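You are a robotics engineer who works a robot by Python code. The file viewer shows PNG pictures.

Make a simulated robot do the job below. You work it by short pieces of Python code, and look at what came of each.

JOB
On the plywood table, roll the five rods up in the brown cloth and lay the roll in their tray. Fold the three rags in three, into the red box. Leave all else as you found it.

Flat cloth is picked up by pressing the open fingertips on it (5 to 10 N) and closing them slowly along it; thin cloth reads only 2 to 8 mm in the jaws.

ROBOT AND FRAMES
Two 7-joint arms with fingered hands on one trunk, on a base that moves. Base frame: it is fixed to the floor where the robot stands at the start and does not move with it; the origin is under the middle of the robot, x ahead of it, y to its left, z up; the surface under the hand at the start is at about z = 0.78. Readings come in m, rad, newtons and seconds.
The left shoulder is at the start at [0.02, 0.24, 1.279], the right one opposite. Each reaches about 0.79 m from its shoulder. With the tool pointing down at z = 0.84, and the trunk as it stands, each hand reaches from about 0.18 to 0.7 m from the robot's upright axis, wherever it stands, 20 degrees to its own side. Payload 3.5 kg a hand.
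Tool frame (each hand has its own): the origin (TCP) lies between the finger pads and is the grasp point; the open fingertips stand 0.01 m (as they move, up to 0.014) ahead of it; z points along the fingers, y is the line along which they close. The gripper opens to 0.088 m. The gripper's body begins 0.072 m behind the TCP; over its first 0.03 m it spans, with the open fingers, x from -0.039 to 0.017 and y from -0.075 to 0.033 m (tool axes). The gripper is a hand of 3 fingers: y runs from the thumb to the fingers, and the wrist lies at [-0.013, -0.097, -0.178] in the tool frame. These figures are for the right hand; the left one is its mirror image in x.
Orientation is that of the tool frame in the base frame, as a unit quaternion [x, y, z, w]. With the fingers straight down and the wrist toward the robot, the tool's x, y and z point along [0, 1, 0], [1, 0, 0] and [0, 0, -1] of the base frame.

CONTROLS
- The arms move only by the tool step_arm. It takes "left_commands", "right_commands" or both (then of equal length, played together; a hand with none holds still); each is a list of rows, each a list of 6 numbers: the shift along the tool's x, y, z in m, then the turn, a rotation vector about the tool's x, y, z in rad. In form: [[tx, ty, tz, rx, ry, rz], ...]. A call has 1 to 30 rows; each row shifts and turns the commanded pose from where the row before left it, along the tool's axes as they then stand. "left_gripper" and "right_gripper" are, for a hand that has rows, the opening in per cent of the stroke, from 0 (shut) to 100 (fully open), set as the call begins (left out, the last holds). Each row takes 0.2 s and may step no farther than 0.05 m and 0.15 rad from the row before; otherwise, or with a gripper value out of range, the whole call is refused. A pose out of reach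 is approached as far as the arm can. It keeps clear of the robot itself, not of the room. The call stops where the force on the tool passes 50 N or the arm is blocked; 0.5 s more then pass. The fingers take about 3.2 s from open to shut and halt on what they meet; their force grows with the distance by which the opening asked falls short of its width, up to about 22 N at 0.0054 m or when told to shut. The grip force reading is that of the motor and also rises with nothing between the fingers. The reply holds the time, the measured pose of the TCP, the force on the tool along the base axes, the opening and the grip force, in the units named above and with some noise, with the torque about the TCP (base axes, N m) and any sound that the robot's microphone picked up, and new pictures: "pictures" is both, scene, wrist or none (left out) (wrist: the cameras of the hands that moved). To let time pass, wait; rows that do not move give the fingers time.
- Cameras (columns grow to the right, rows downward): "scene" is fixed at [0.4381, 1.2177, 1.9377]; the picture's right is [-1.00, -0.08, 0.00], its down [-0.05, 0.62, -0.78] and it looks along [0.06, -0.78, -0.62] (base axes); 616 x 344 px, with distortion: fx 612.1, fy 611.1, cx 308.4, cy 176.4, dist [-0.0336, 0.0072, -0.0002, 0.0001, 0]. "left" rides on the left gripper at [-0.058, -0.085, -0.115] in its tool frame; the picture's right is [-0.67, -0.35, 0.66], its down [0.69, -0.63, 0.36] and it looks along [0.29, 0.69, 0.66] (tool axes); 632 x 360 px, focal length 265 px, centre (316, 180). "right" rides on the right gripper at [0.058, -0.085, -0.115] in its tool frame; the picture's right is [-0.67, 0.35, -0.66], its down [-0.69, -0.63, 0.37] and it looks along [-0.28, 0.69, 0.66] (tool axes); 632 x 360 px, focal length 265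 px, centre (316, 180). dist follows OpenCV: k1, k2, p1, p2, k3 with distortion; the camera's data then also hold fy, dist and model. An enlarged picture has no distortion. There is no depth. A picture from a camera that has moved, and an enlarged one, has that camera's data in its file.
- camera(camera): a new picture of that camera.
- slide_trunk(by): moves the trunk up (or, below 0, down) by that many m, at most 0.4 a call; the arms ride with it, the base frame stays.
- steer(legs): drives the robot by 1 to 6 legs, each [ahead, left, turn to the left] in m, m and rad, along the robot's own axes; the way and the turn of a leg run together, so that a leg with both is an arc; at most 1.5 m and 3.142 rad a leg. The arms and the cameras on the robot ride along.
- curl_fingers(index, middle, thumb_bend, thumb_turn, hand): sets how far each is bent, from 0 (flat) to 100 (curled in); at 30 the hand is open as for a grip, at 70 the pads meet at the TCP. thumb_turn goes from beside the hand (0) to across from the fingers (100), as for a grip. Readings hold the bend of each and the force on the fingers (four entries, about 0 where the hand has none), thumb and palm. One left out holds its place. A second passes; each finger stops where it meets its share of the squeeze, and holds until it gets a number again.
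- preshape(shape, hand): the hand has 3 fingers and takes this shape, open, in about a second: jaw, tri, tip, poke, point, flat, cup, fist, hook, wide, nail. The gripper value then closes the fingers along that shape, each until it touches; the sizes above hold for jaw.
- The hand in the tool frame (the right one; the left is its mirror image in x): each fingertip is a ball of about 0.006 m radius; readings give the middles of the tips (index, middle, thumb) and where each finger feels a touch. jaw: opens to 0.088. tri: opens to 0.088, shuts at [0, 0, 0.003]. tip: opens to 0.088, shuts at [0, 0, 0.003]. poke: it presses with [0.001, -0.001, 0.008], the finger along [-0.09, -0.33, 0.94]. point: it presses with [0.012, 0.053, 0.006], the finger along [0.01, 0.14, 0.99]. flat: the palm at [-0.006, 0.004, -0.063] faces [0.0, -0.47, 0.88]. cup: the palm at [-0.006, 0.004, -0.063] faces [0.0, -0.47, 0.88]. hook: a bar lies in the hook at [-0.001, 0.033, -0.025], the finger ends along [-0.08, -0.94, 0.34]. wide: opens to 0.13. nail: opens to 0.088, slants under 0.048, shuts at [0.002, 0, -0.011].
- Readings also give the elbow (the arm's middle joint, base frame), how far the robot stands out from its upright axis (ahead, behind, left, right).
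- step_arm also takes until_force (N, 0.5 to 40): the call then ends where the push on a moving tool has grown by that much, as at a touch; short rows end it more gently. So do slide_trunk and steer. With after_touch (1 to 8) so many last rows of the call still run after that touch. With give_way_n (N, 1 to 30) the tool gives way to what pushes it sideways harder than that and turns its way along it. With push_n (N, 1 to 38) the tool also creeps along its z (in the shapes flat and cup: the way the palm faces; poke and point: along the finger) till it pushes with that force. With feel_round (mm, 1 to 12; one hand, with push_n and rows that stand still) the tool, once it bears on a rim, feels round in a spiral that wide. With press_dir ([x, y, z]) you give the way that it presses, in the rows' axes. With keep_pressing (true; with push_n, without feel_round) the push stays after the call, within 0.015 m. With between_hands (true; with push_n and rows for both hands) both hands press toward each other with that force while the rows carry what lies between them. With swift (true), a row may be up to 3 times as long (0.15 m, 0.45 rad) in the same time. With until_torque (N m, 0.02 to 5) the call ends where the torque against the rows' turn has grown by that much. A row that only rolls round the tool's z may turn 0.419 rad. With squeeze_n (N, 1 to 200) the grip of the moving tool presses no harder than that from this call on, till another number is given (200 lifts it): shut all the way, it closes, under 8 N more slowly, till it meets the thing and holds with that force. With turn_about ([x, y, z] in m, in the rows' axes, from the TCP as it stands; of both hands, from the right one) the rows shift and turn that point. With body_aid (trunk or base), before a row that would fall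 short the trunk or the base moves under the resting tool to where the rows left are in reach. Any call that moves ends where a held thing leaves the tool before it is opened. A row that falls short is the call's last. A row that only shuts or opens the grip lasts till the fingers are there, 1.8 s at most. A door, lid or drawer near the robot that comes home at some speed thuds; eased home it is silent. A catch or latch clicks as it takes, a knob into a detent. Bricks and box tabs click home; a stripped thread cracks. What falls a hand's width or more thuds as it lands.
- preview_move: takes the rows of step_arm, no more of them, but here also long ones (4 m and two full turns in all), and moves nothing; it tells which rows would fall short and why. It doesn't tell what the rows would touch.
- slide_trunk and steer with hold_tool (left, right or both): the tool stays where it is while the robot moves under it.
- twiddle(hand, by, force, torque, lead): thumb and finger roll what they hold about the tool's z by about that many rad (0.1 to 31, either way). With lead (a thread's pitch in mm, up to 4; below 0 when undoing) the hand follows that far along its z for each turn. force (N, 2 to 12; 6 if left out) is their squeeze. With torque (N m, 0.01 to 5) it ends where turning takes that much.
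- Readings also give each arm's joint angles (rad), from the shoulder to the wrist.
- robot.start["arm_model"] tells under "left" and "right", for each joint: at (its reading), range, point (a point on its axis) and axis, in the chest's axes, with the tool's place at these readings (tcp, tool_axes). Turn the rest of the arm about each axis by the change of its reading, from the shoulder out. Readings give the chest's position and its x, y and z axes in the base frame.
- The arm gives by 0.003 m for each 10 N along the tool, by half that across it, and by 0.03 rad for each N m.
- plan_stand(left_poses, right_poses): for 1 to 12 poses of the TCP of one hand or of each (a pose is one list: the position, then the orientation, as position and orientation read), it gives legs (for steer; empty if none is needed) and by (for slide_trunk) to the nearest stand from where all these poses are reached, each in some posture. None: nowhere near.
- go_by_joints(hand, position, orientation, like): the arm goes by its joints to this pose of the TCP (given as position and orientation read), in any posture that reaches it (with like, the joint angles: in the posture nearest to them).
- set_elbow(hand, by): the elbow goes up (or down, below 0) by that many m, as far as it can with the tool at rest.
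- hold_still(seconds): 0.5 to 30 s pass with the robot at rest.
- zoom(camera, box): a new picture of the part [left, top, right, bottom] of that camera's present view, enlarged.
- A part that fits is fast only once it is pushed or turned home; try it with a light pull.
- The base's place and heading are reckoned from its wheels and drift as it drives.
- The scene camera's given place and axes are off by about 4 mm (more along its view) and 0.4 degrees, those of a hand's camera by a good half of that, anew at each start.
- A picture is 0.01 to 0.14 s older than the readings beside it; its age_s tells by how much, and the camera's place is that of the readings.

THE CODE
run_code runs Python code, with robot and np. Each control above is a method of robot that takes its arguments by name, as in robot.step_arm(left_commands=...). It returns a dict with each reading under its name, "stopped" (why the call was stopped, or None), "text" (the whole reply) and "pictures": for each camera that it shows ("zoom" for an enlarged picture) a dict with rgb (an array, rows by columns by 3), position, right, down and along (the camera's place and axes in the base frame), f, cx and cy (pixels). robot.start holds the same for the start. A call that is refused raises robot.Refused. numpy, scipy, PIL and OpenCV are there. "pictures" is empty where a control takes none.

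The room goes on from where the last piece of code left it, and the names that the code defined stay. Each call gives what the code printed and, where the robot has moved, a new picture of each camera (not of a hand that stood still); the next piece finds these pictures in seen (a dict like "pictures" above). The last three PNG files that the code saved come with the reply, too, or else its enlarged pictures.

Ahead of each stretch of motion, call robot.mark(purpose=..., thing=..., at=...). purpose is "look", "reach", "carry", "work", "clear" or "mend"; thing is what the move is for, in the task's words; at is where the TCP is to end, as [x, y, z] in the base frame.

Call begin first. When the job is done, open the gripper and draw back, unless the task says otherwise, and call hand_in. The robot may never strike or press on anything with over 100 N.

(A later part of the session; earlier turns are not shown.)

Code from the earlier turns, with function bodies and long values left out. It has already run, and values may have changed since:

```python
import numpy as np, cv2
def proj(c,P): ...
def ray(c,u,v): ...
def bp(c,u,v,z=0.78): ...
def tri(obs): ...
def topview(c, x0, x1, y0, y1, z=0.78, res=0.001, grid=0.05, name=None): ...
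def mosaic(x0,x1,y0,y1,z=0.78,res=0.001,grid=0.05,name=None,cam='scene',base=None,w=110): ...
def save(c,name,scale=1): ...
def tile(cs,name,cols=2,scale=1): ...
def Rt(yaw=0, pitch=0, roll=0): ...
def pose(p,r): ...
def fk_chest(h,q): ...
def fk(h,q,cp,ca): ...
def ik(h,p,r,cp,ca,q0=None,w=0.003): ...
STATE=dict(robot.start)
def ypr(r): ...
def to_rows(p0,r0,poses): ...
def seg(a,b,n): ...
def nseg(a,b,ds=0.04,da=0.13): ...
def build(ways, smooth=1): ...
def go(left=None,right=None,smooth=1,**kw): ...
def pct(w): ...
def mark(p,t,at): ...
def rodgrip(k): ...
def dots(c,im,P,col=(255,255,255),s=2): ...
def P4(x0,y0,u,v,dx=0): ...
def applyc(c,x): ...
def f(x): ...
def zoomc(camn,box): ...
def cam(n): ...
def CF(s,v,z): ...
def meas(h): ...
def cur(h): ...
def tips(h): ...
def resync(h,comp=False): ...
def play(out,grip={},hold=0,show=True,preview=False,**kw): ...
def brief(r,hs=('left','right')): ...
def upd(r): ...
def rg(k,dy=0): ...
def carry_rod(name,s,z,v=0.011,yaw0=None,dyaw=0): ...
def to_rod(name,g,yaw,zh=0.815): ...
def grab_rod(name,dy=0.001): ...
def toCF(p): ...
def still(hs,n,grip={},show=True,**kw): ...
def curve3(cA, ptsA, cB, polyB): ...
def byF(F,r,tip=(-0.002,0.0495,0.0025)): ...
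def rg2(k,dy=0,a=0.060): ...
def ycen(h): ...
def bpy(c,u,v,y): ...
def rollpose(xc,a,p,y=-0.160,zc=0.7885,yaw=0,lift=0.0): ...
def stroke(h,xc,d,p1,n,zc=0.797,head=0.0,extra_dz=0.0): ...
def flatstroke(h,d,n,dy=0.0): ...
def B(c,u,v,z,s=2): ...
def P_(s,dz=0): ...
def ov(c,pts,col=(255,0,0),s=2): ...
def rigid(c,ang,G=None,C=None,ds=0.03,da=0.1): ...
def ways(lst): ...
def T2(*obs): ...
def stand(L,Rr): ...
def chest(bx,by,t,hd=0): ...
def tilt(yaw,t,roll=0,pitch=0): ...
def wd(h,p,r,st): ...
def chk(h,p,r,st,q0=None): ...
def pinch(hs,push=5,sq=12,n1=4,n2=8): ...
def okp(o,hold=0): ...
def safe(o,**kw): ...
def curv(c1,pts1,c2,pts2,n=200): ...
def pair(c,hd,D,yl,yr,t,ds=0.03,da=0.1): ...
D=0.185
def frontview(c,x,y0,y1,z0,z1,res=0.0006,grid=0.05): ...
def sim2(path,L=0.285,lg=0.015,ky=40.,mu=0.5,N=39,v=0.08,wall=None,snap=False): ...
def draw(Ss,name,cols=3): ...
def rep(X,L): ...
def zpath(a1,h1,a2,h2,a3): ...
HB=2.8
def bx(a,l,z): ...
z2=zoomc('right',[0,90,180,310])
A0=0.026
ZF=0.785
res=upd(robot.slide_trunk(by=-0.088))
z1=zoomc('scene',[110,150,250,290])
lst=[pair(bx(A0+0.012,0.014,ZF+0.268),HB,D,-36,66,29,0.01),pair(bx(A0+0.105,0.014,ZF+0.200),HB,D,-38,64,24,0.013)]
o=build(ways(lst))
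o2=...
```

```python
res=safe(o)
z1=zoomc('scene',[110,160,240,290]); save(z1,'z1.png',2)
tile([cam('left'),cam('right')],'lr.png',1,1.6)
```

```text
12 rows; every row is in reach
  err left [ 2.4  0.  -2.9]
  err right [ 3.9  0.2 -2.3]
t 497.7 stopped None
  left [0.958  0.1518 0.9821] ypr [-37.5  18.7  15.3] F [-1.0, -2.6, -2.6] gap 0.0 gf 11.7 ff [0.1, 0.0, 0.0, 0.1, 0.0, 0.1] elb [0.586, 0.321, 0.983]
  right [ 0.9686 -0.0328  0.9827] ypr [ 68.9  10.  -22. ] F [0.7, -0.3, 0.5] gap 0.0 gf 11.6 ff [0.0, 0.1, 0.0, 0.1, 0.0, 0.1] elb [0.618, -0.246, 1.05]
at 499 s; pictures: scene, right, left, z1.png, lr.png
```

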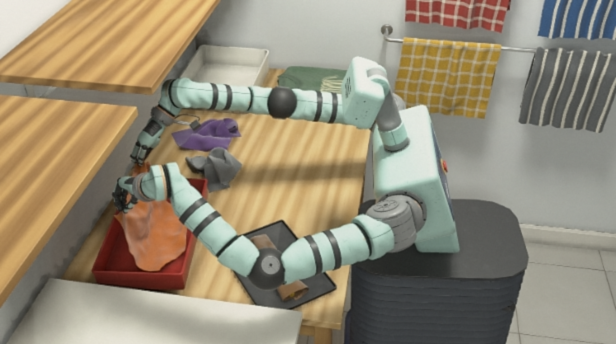

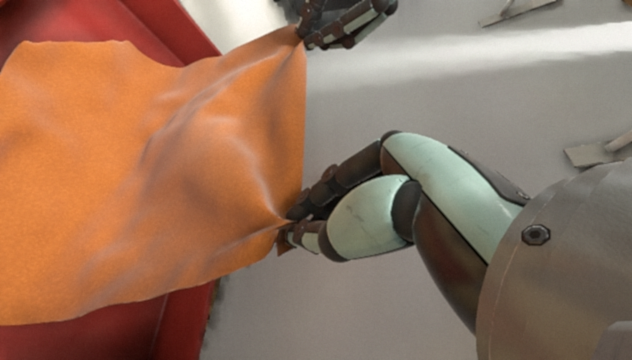

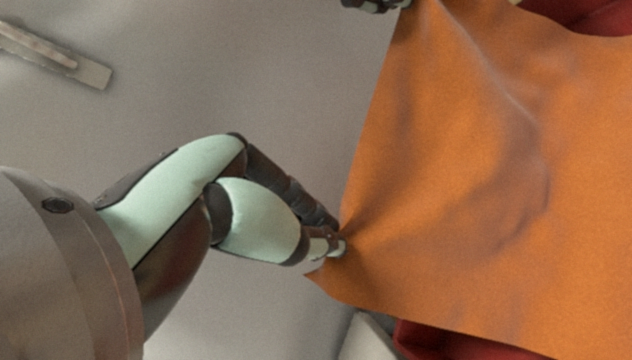

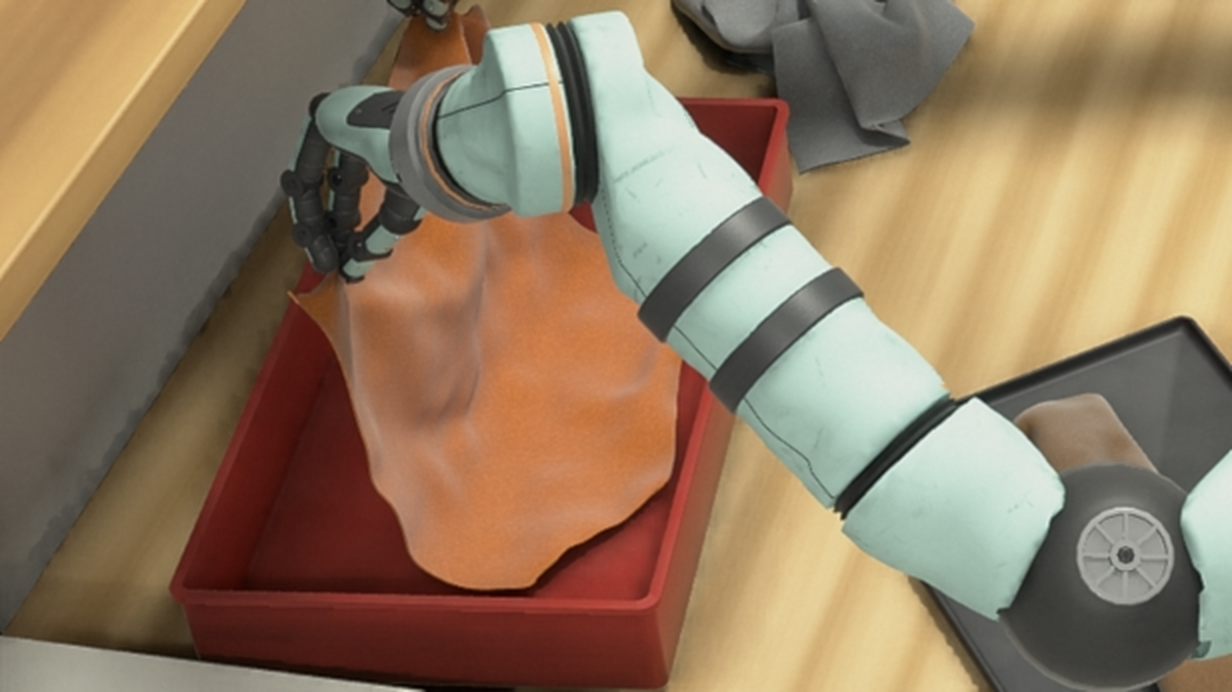

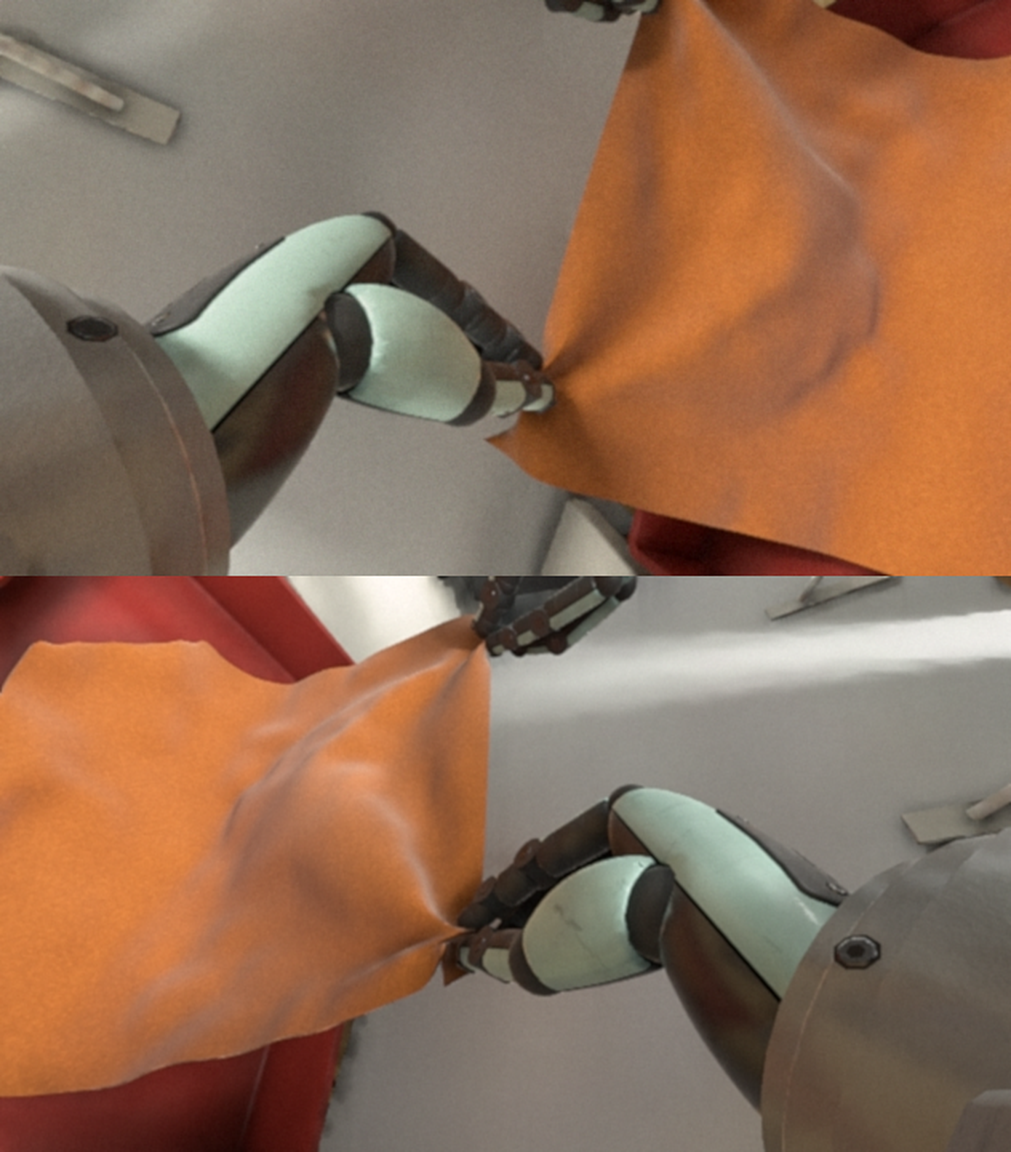

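```python
mark('mend','tucked corner of the orange rag',bx(0.03,-0.08,1.085))
lst=[pair(bx(0.07,0.014,1.045),HB,D,-37,65,28,0.022),pair(bx(0.030,0.014,1.088),HB,D,-36,66,30,0.016)]
res=safe(build(ways(lst)),hold=2)
z1=zoomc('scene',[145,215,215,285]); save(z1,'z1.png',2)
z2=zoomc('left',[492,260,632,360]); save(z2,'z2.png',2)
```

```text
9 rows; every row is in reach
  err left [ 3.4 -0.5 -3.9]
  err right [-0.6 -1.  -0.9]
t 501.2 stopped None
  left [0.8582 0.1463 1.0841] ypr [-36.9  23.6  18.6] F [-0.82, 0.04, 0.48] gap 0.0 gf 11.6 ff [0.0, 0.1, 0.0, 0.0, 0.1, 0.0] elb [0.55, 0.37, 1.026]
  right [ 0.8632 -0.0389  1.0871] ypr [ 71.6  11.9 -27.7] F [1.22, 0.13, -0.82] gap 0.0 gf 12.1 ff [0.0, 0.0, 0.1, 0.1, 0.0, 0.0] elb [0.61, -0.341, 1.08]
at 502 s; pictures: scene, right, left, z1.png, z2.png
```

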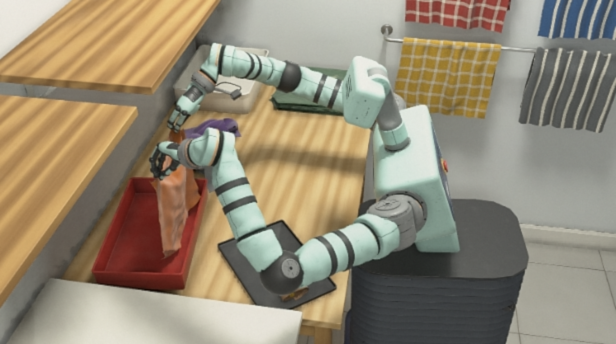

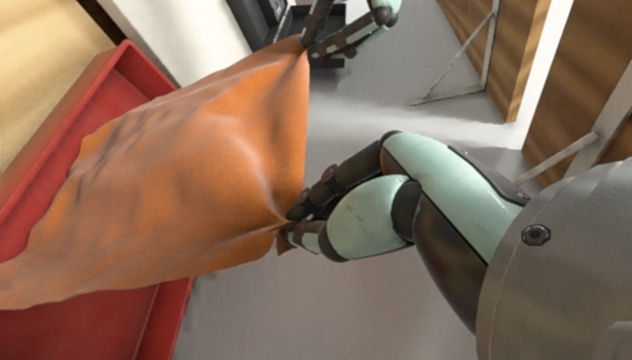

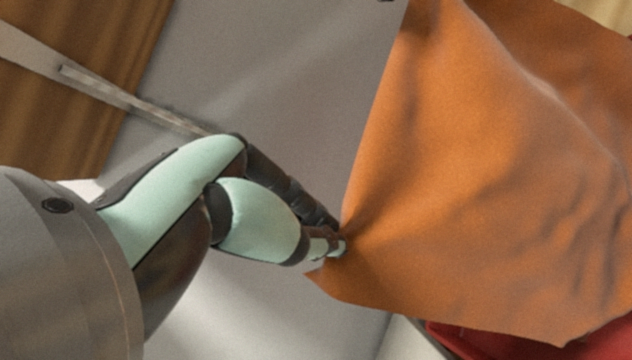

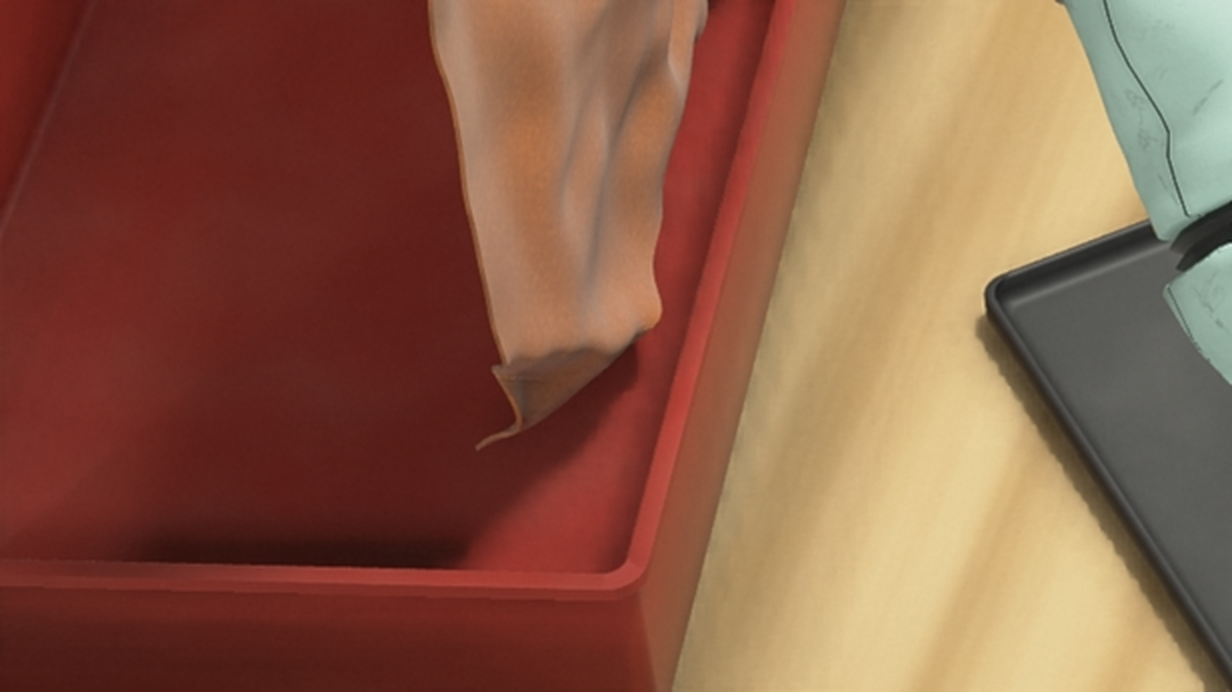

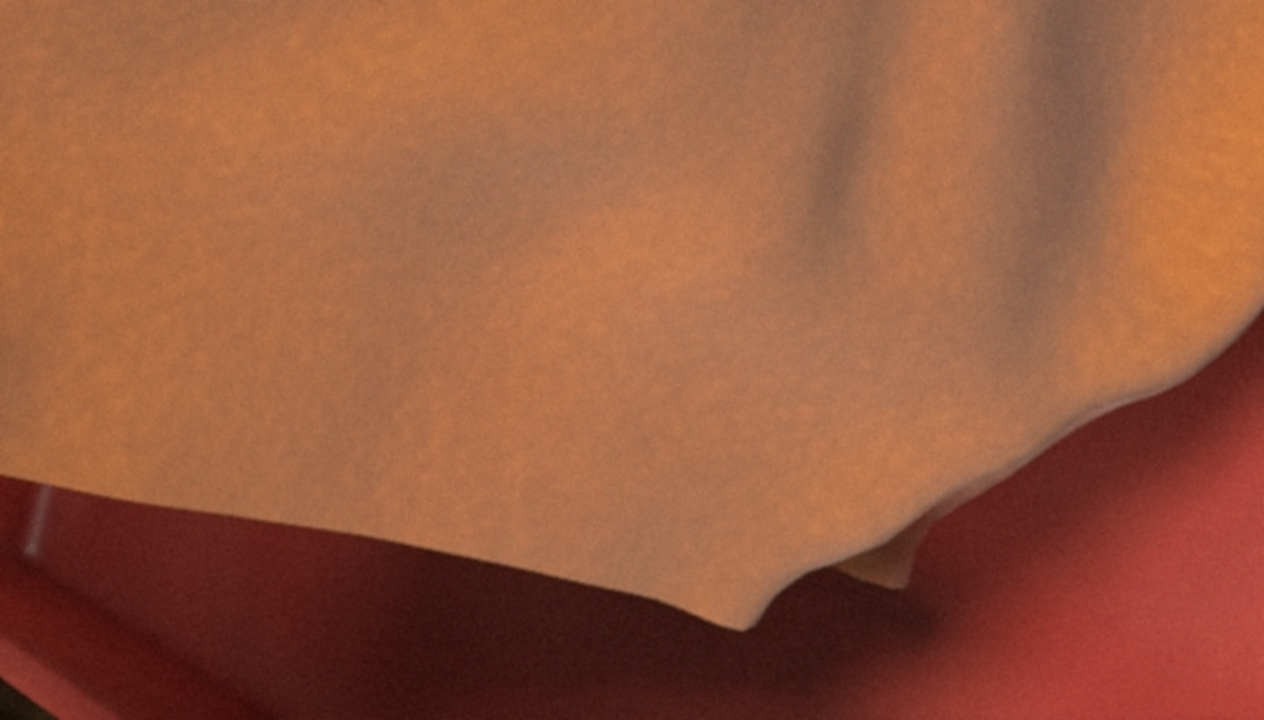

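```python
Ss=[]
for pth in([(0.018,0.29),(0.03,0.272),(0.115,0.25),(0.17,0.20),(0.04,0.112),(0.145,0.012)],[(0.018,0.29),(0.03,0.272),(0.125,0.25),(0.175,0.20),(0.045,0.112),(0.15,0.012)]):
    for lg,ky,mu in((0.016,100,0.4),(0.022,100,0.7)):
        S=sim2(pth,L=0.28,lg=lg,ky=ky,mu=mu); S=[X-[0.04,0] for X in S]; Ss.append(S); r=rep(S[-1]+[0.04,0],0.28); print(pth[2:4],lg,ky,{k:np.array(v).tolist() for k,v in r.items()})
draw(Ss,'s.png',2)
lst=[pair(bx(0.018,0.014,1.075),HB,D,-36,66,30),pair(bx(0.12,0.014,1.035),HB,D,-36,62,32),pair(bx(0.172,0.014,0.985),HB,D,-36,56,38),pair(bx(0.042,0.014,0.897),HB,D,-38,60,20),pair(bx(0.147,0.014,0.80),HB,D,-40,54,24)]
okp(build(ways(lst)))
```

```text
[(0.115, 0.25), (0.17, 0.2)] 0.016 100 {'free': 0.039, 'f1': [0.111, 0.147], 'f2': [0.199, 0.067], 'hand': 0.145, 'h': 0.014}
[(0.115, 0.25), (0.17, 0.2)] 0.022 100 {'free': 0.029, 'f1': [0.118, 0.145], 'f2': [0.199, 0.072], 'hand': 0.145, 'h': 0.023}
[(0.125, 0.25), (0.175, 0.2)] 0.016 100 {'free': 0.048, 'f1': [0.111, 0.155], 'f2': [0.199, 0.073], 'hand': 0.15, 'h': 0.014}
[(0.125, 0.25), (0.175, 0.2)] 0.022 100 {'free': 0.038, 'f1': [0.118, 0.152], 'f2': [0.199, 0.076], 'hand': 0.15, 'h': 0.022}
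19 rows; every row is in reach
at 505 s; pictures: scene, s.png
```

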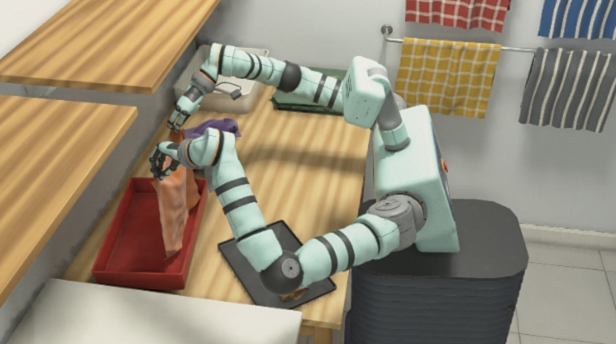

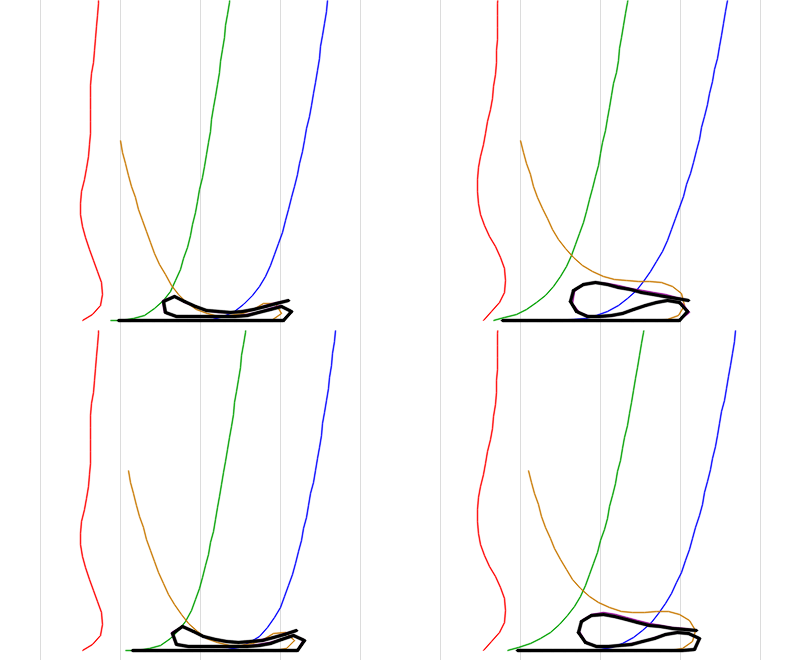

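```python
lst=[pair(bx(0.018,0.014,1.077),HB,D,-36,66,30,0.008),pair(bx(0.032,0.014,1.059),HB,D,-36,65,30,0.008),pair(bx(0.150,0.014,1.036),HB,D,-36,60,35,0.012)]
mark('mend','tucked corner of the orange rag',lst[-1]['right'][0])
res=safe(build(ways(lst)))
z1=zoomc('scene',[110,185,220,290]); save(z1,'z1.png',2)
```

```text
17 rows; every row is in reach
  err left [-0.5  0.2  1. ]
  err right [-1.7 -0.8 -1.3]
t 509.8 stopped None
  left [0.9741 0.1529 1.037 ] ypr [-38.9  28.   22.5] F [-1.6, -0.8, -0.3] gap 0.0 gf 11.8 ff [0.1, 0.0, 0.0, 0.0, 0.0, 0.0] elb [0.586, 0.32, 0.993]
  right [ 0.982  -0.0329  1.0347] ypr [ 67.2  16.8 -30.8] F [0.7, 0.0, -0.2] gap 0.0 gf 11.9 ff [0.0, 0.1, 0.0, 0.0, 0.0, 0.0] elb [0.619, -0.267, 1.055]
at 510 s; pictures: scene, right, left, z1.png
```

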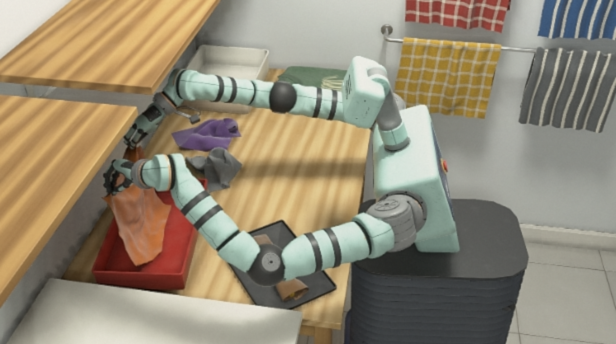

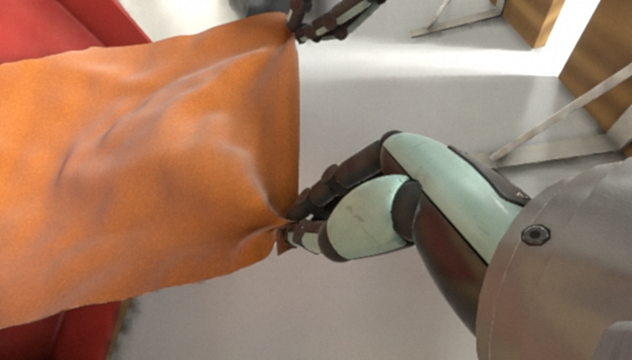

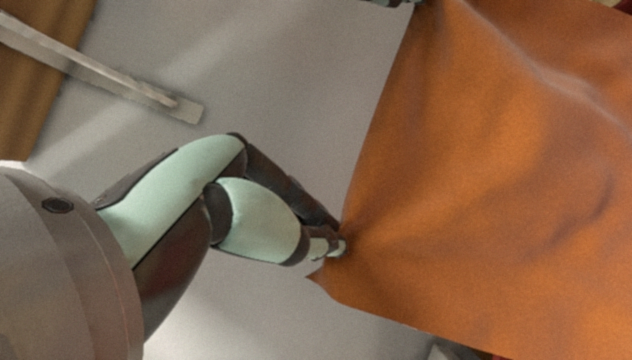

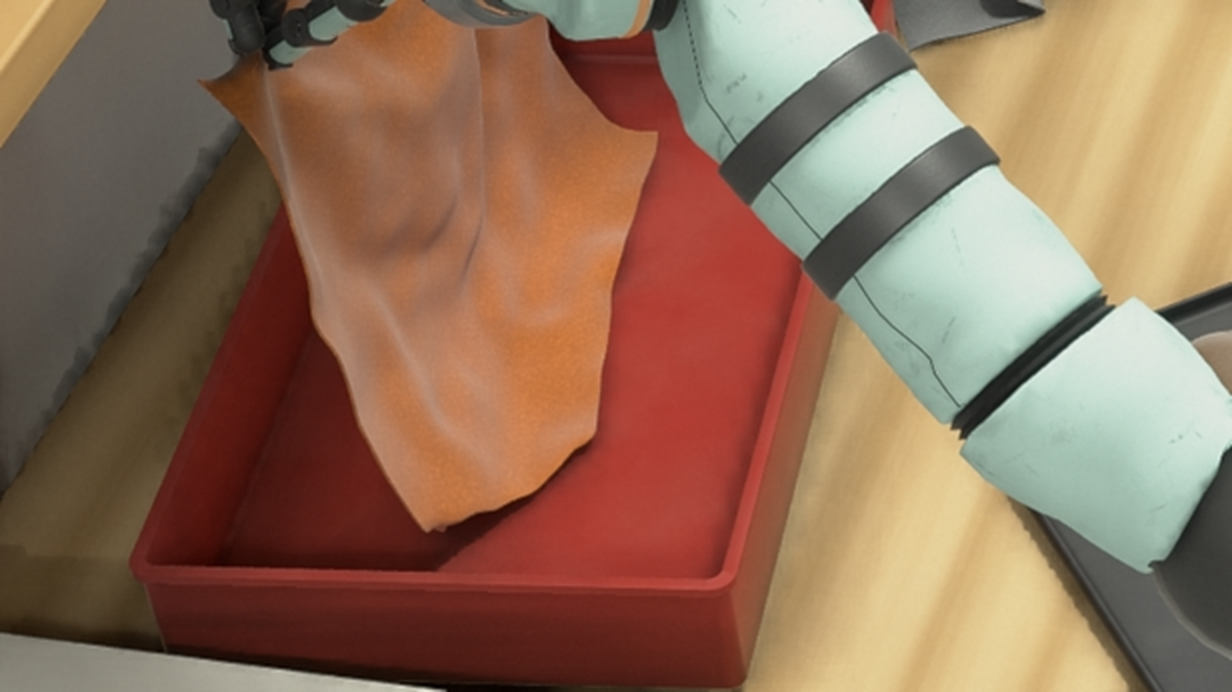

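```python
mark('mend','tucked corner of the orange rag',[0.46,-0.30,0.81])
res=safe(build(ways([pair(bx(0.06,0.014,1.078),HB,D,-36,65,32,0.025)])))
res=upd(robot.slide_trunk(by=0.088)); brief(res); resync('left'); resync('right')
print(np.linalg.norm(cur('left')[0]-cur('right')[0]))
lst=[pair([0.78,-0.08,1.16],1,D,-36,68,27,0.035),pair([0.745,-0.19,1.13],0,D,-35,70,20,0.03),pair([0.742,-0.20,1.075],0,D,-33,70,15,0.025)]
if not res['stopped']: res=safe(build(ways(lst),smooth=2),hold=1)
lst=[pair([0.72,-0.20,1.02],0,D,-35,70,8,0.025),pair([0.60,-0.20,0.905],0,D,-38,65,-10,0.028),pair([0.50,-0.20,0.83],0,D,-40,62,-28,0.022),pair([0.455,-0.20,0.808],0,D,-42,62,-34,0.015)]
o=build(ways(lst)); okp(o)
```

```text
4 rows; every row is in reach
  err left [-1.5  0.4  1.7]
  err right [-1.   0.3  1.1]
t 512.0 stopped None
  left [0.8832 0.1487 1.0797] ypr [-37.7  25.4  20.5] F [0.6, 0.8, -0.8] gap 0.0 gf 11.7 ff [0.1, 0.1, 0.0, 0.0, 0.0, 0.1] elb [0.557, 0.362, 1.016]
  right [ 0.8928 -0.0362  1.0791] ypr [ 71.5  13.  -29.6] F [1.2, 0.2, -1.0] gap 0.0 gf 11.7 ff [0.1, 0.0, 0.0, 0.1, 0.0, 0.1] elb [0.614, -0.327, 1.072]
t 513.8 stopped None
  left [0.8846 0.1484 1.1659] ypr [-37.8  25.3  20.1] F [2.3, 0.4, 0.2] gap 0.0 gf 12.3 ff [0.0, 0.1, 0.1, 0.1, 0.0, 0.0] elb [0.528, 0.343, 1.119]
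  right [ 0.8947 -0.0357  1.1644] ypr [ 71.4  12.9 -29.8] F [0.8, -1.7, -0.7] gap 0.0 gf 11.6 ff [0.1, 0.1, 0.0, 0.1, 0.0, 0.0] elb [0.578, -0.283, 1.151]
  >> the right wrist leant on something, up to 23 N
0.18438294389666307
13 rows; every row is in reach
  err left [ 0.6 -0.1  0.2]
  err right [-0.3 -1.1  1.7]
t 517.9 stopped None
  left [ 0.7426 -0.1076  1.0752] ypr [-33.7  12.8   8.3] F [0.2, -1.1, 0.4] gap 0.0 gf 11.6 ff [0.0, 0.0, 0.1, 0.1, 0.1, 0.0] elb [0.575, 0.223, 1.131]
  right [ 0.7417 -0.2936  1.0767] ypr [ 70.7   5.2 -14.1] F [-0.2, -1.6, 0.1] gap 0.0 gf 11.0 ff [0.0, 0.0, 0.0, 0.0, 0.0, 0.1] elb [0.478, -0.52, 1.079]
  >> the right wrist leant on something, up to 10 N
19 rows; every row is in reach
at 518 s; pictures: scene, right, left
```

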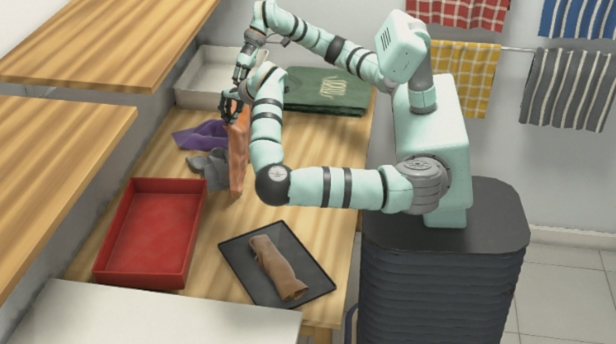

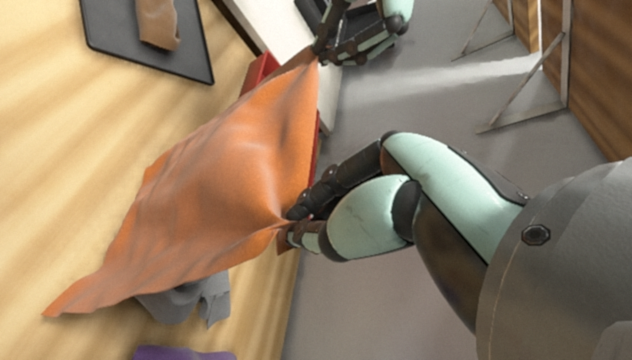

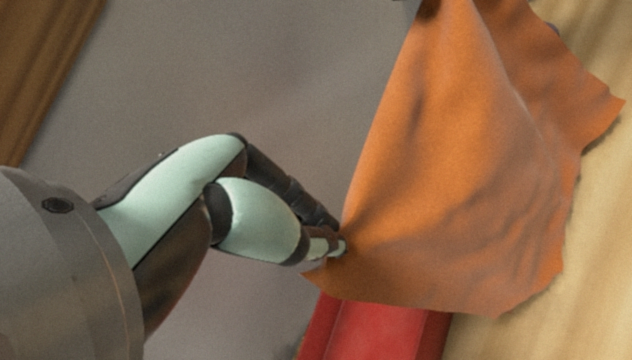

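```python
print('wrist at contact',np.array([0.8947,-0.0357,1.1644])+Rt(71.4,12.9,-29.8).apply([-0.013,-0.097,-0.178]), 'first hang',np.array([0.8576,-0.0378,1.1604])+Rt(71.8,12.4,-28.7).apply([-0.013,-0.097,-0.178]))
mark('mend','tucked corner of the orange rag',lst[-1]['right'][0])
res=play(o,hold=1)
tile([cam('left'),cam('right')],'lr.png',1,1.6)
mosaic(0.40,0.80,-0.42,-0.02,z=0.782,res=0.0005,grid=0.05,name='m.png')
```

```text
wrist at contact [ 0.7799 -0.1347  1.2996] first hang [ 0.7467 -0.1378  1.2982]
  err left [ 1.7 -0.4 -1. ]
  err right [ 0.2 -0.4  0.2]
t 522.5 stopped None
  left [ 0.4567 -0.1079  0.807 ] ypr [-47.1 -24.5 -23.7] F [-1.5, -0.3, 1.3] gap 0.0 gf 3.1 ff [0.1, 0.0, 0.0, 0.0, 0.0, 0.0] elb [0.533, 0.25, 0.958]
  right [ 0.4552 -0.2929  0.8082] ypr [ 66.1 -15.3  30.5] F [0.4, 0.5, 1.2] gap 0.0 gf 12.2 ff [0.0, 0.1, 0.1, 0.0, 0.0, 0.0] elb [0.323, -0.586, 1.015]
at 525 s; pictures: scene, right, left, lr.png, m.png
```

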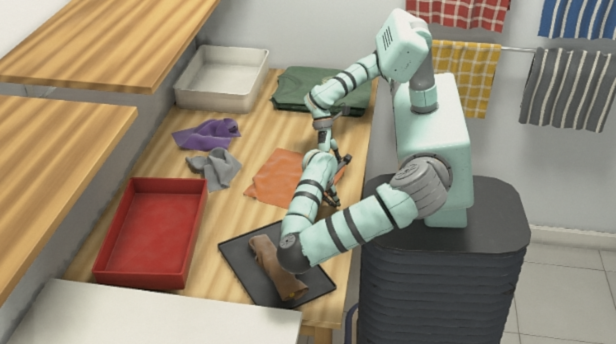

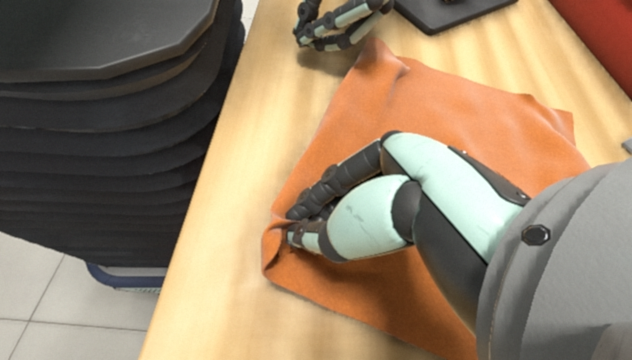

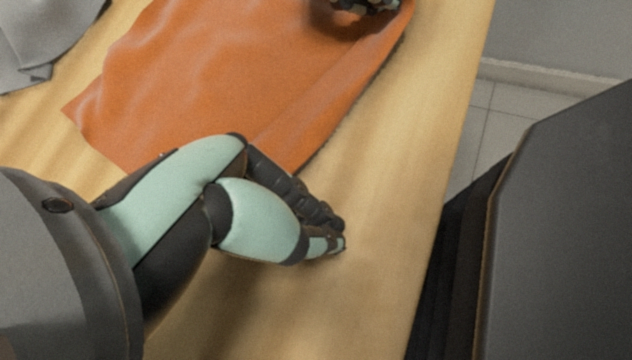

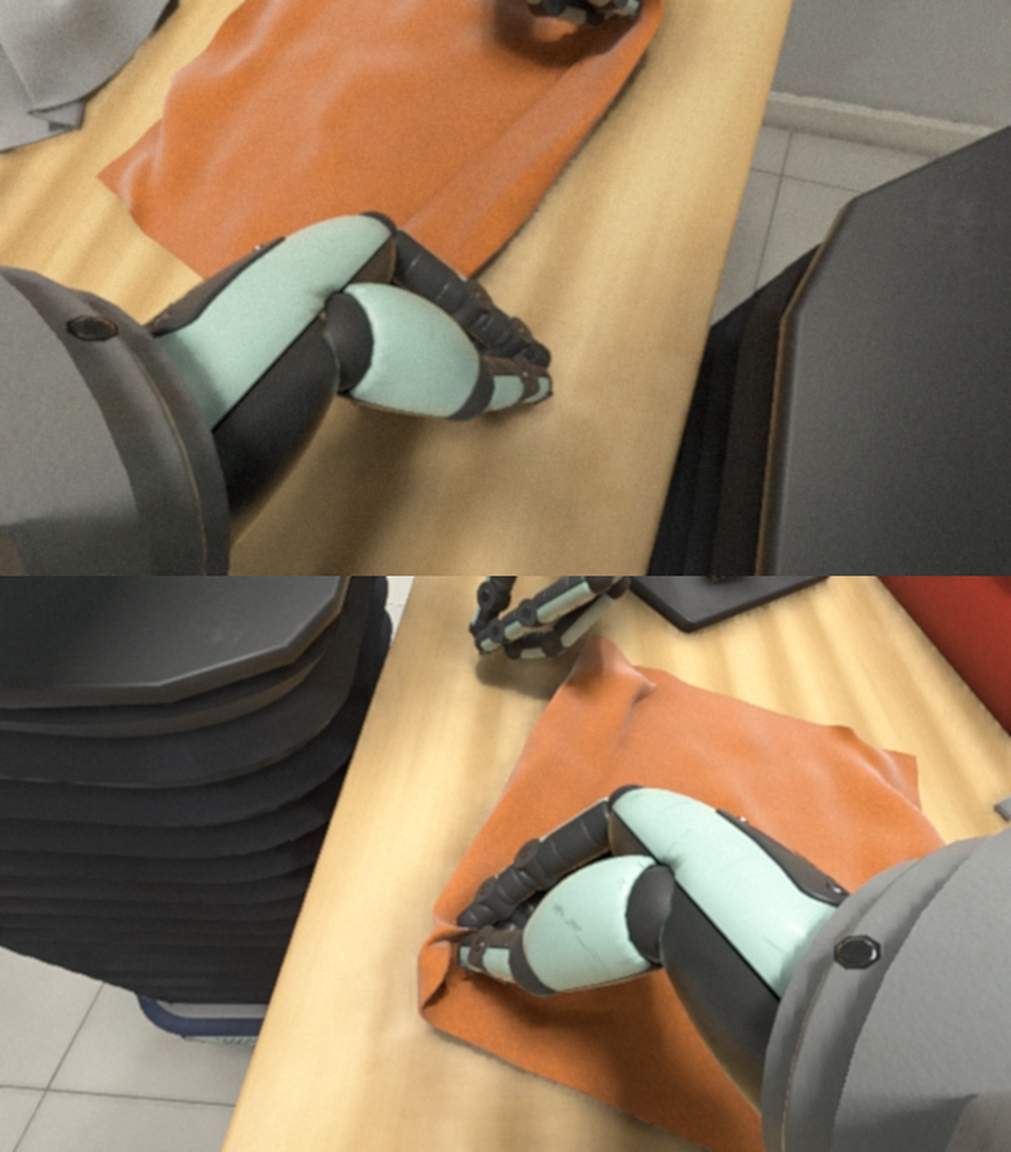

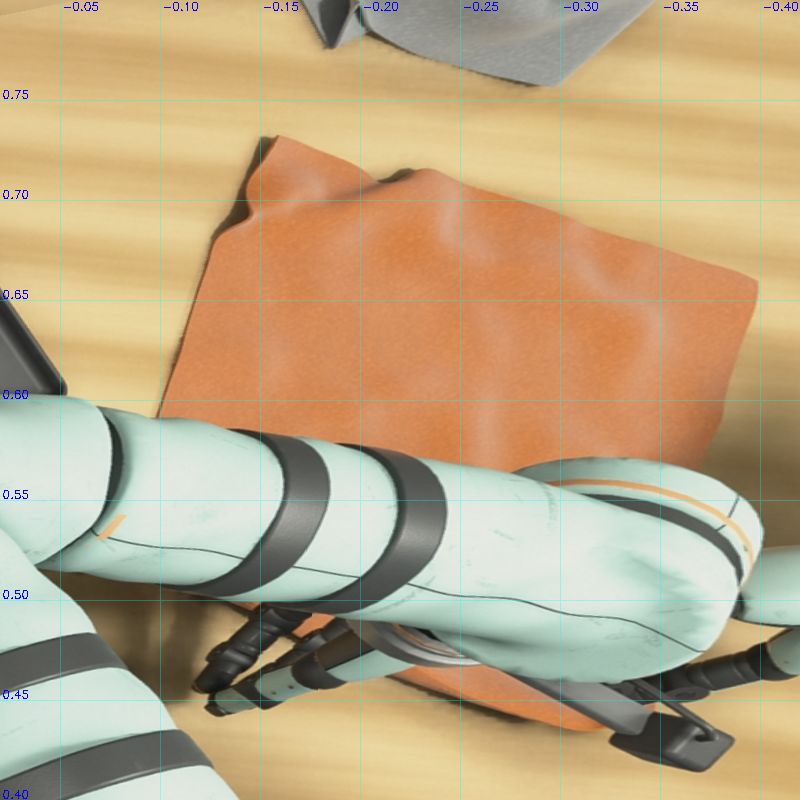

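```python
import inspect
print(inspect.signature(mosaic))
cs=cam('scene'); cl=cam('left'); cr=cam('right')
save(cs,'s.png',2)
tile([cl,cr],'lr.png',1,2)
mosaic(0.36,1.10,-0.62,0.10,0.782,0.0008,0.05,'m.png')
print(meas('left')[0],ypr(meas('left')[1]),meas('right')[0],ypr(meas('right')[1]))
```

```text
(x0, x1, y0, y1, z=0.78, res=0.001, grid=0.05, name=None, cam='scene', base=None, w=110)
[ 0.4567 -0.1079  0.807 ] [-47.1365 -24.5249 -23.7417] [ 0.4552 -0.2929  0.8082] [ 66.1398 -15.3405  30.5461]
at 531 s; pictures: s.png, lr.png, m.png
```

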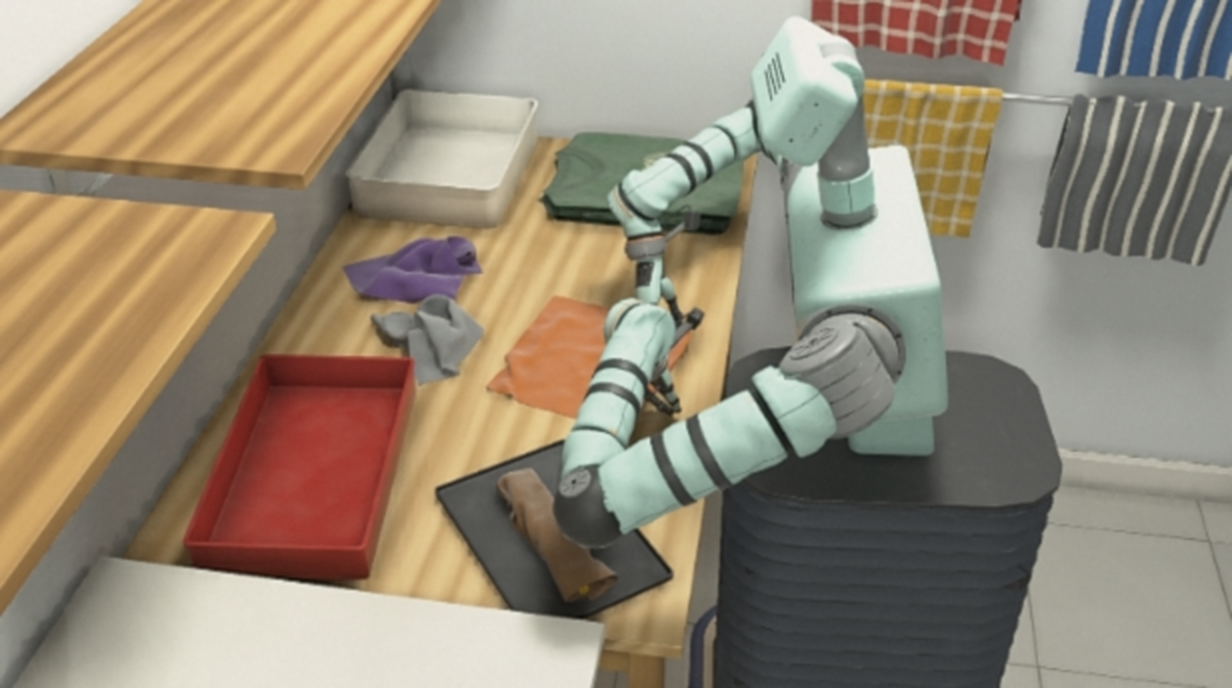

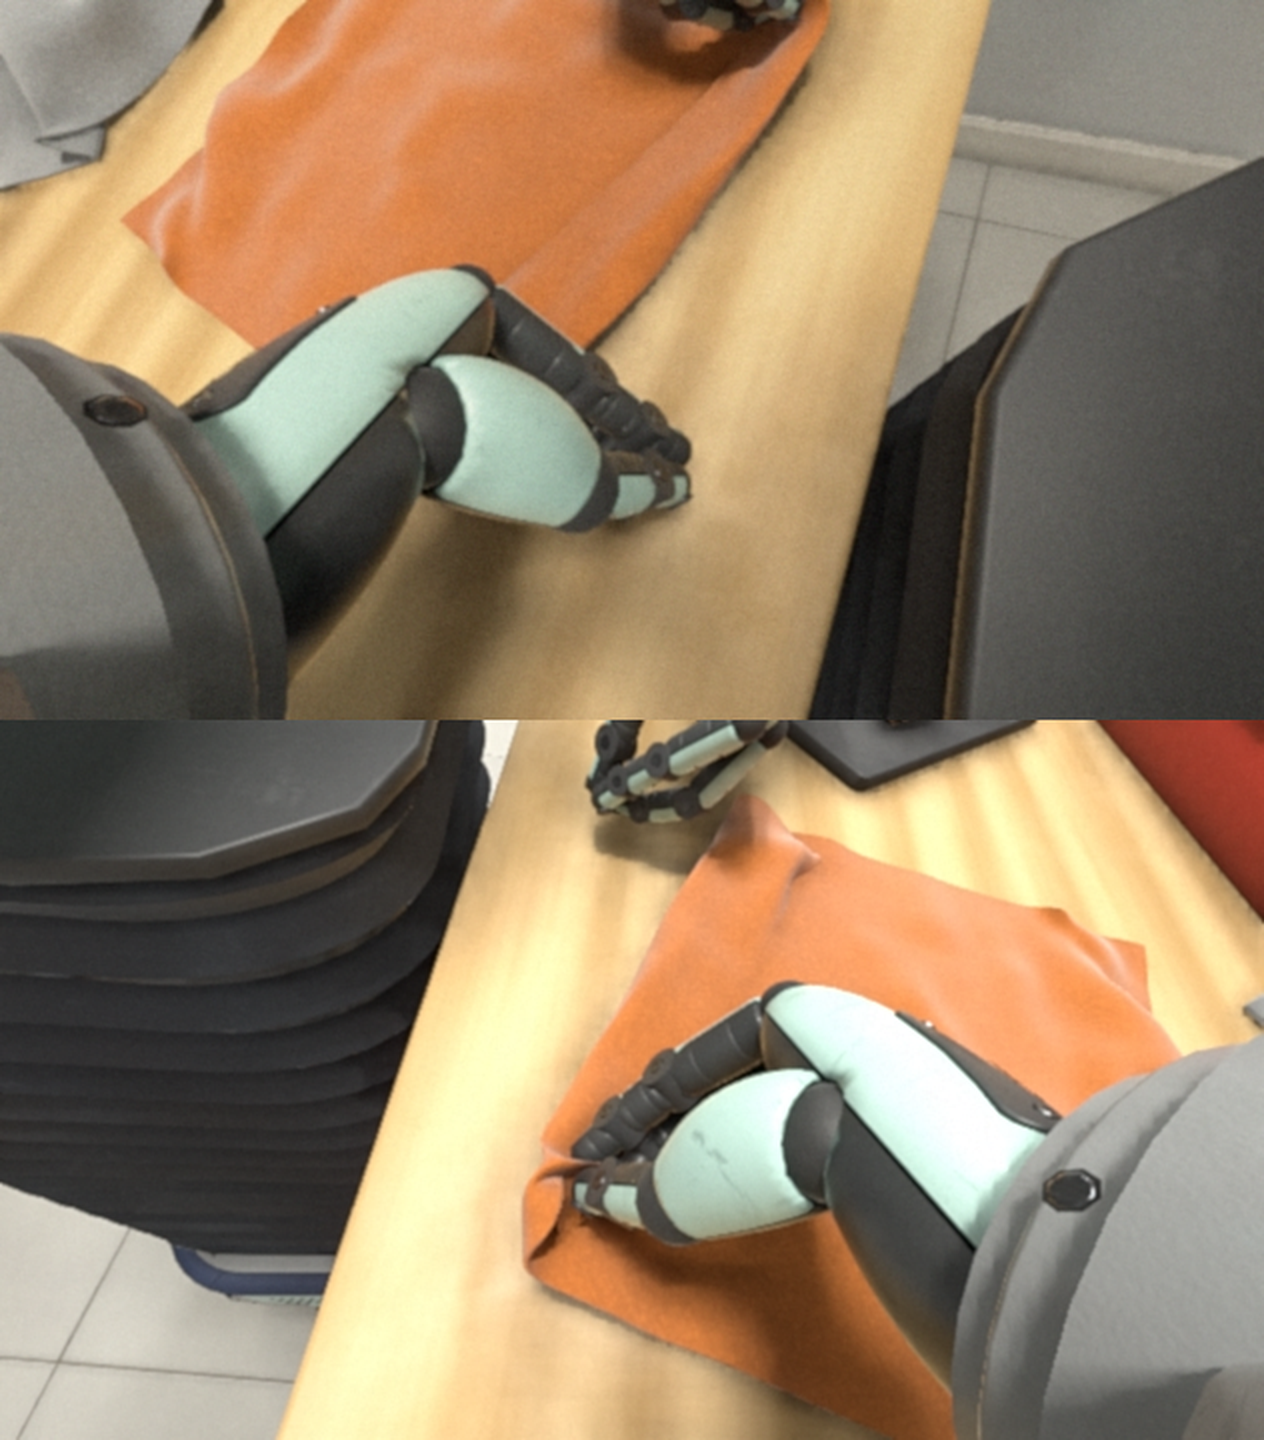

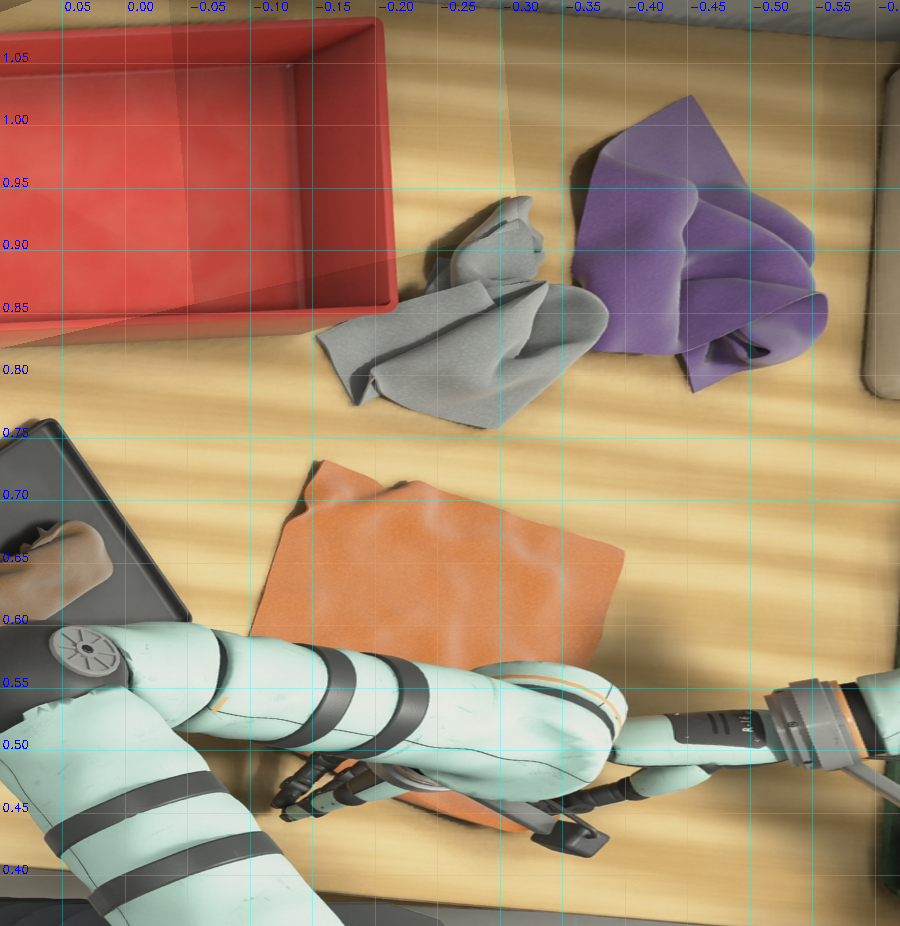

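```python
z1=zoomc('right',[320,20,450,100]); z2=zoomc('right',[235,190,365,300]); z3=zoomc('left',[300,0,440,90]); z4=zoomc('left',[220,70,400,190])
tile([z1,z2,z3,z4],'z.png',2,1)
print([z['rgb'].shape for z in (z1,z2,z3,z4)])
a=topview(cr,0.38,0.78,-0.45,-0.02,0.783,0.0006,0.05); b=topview(cl,0.38,0.78,-0.45,-0.02,0.783,0.0006,0.05)
tile([a,b],'t.png',2)
```

```text
[(360, 632, 3), (360, 632, 3), (360, 632, 3), (360, 632, 3)]
at 531 s; pictures: z.png, t.png
```

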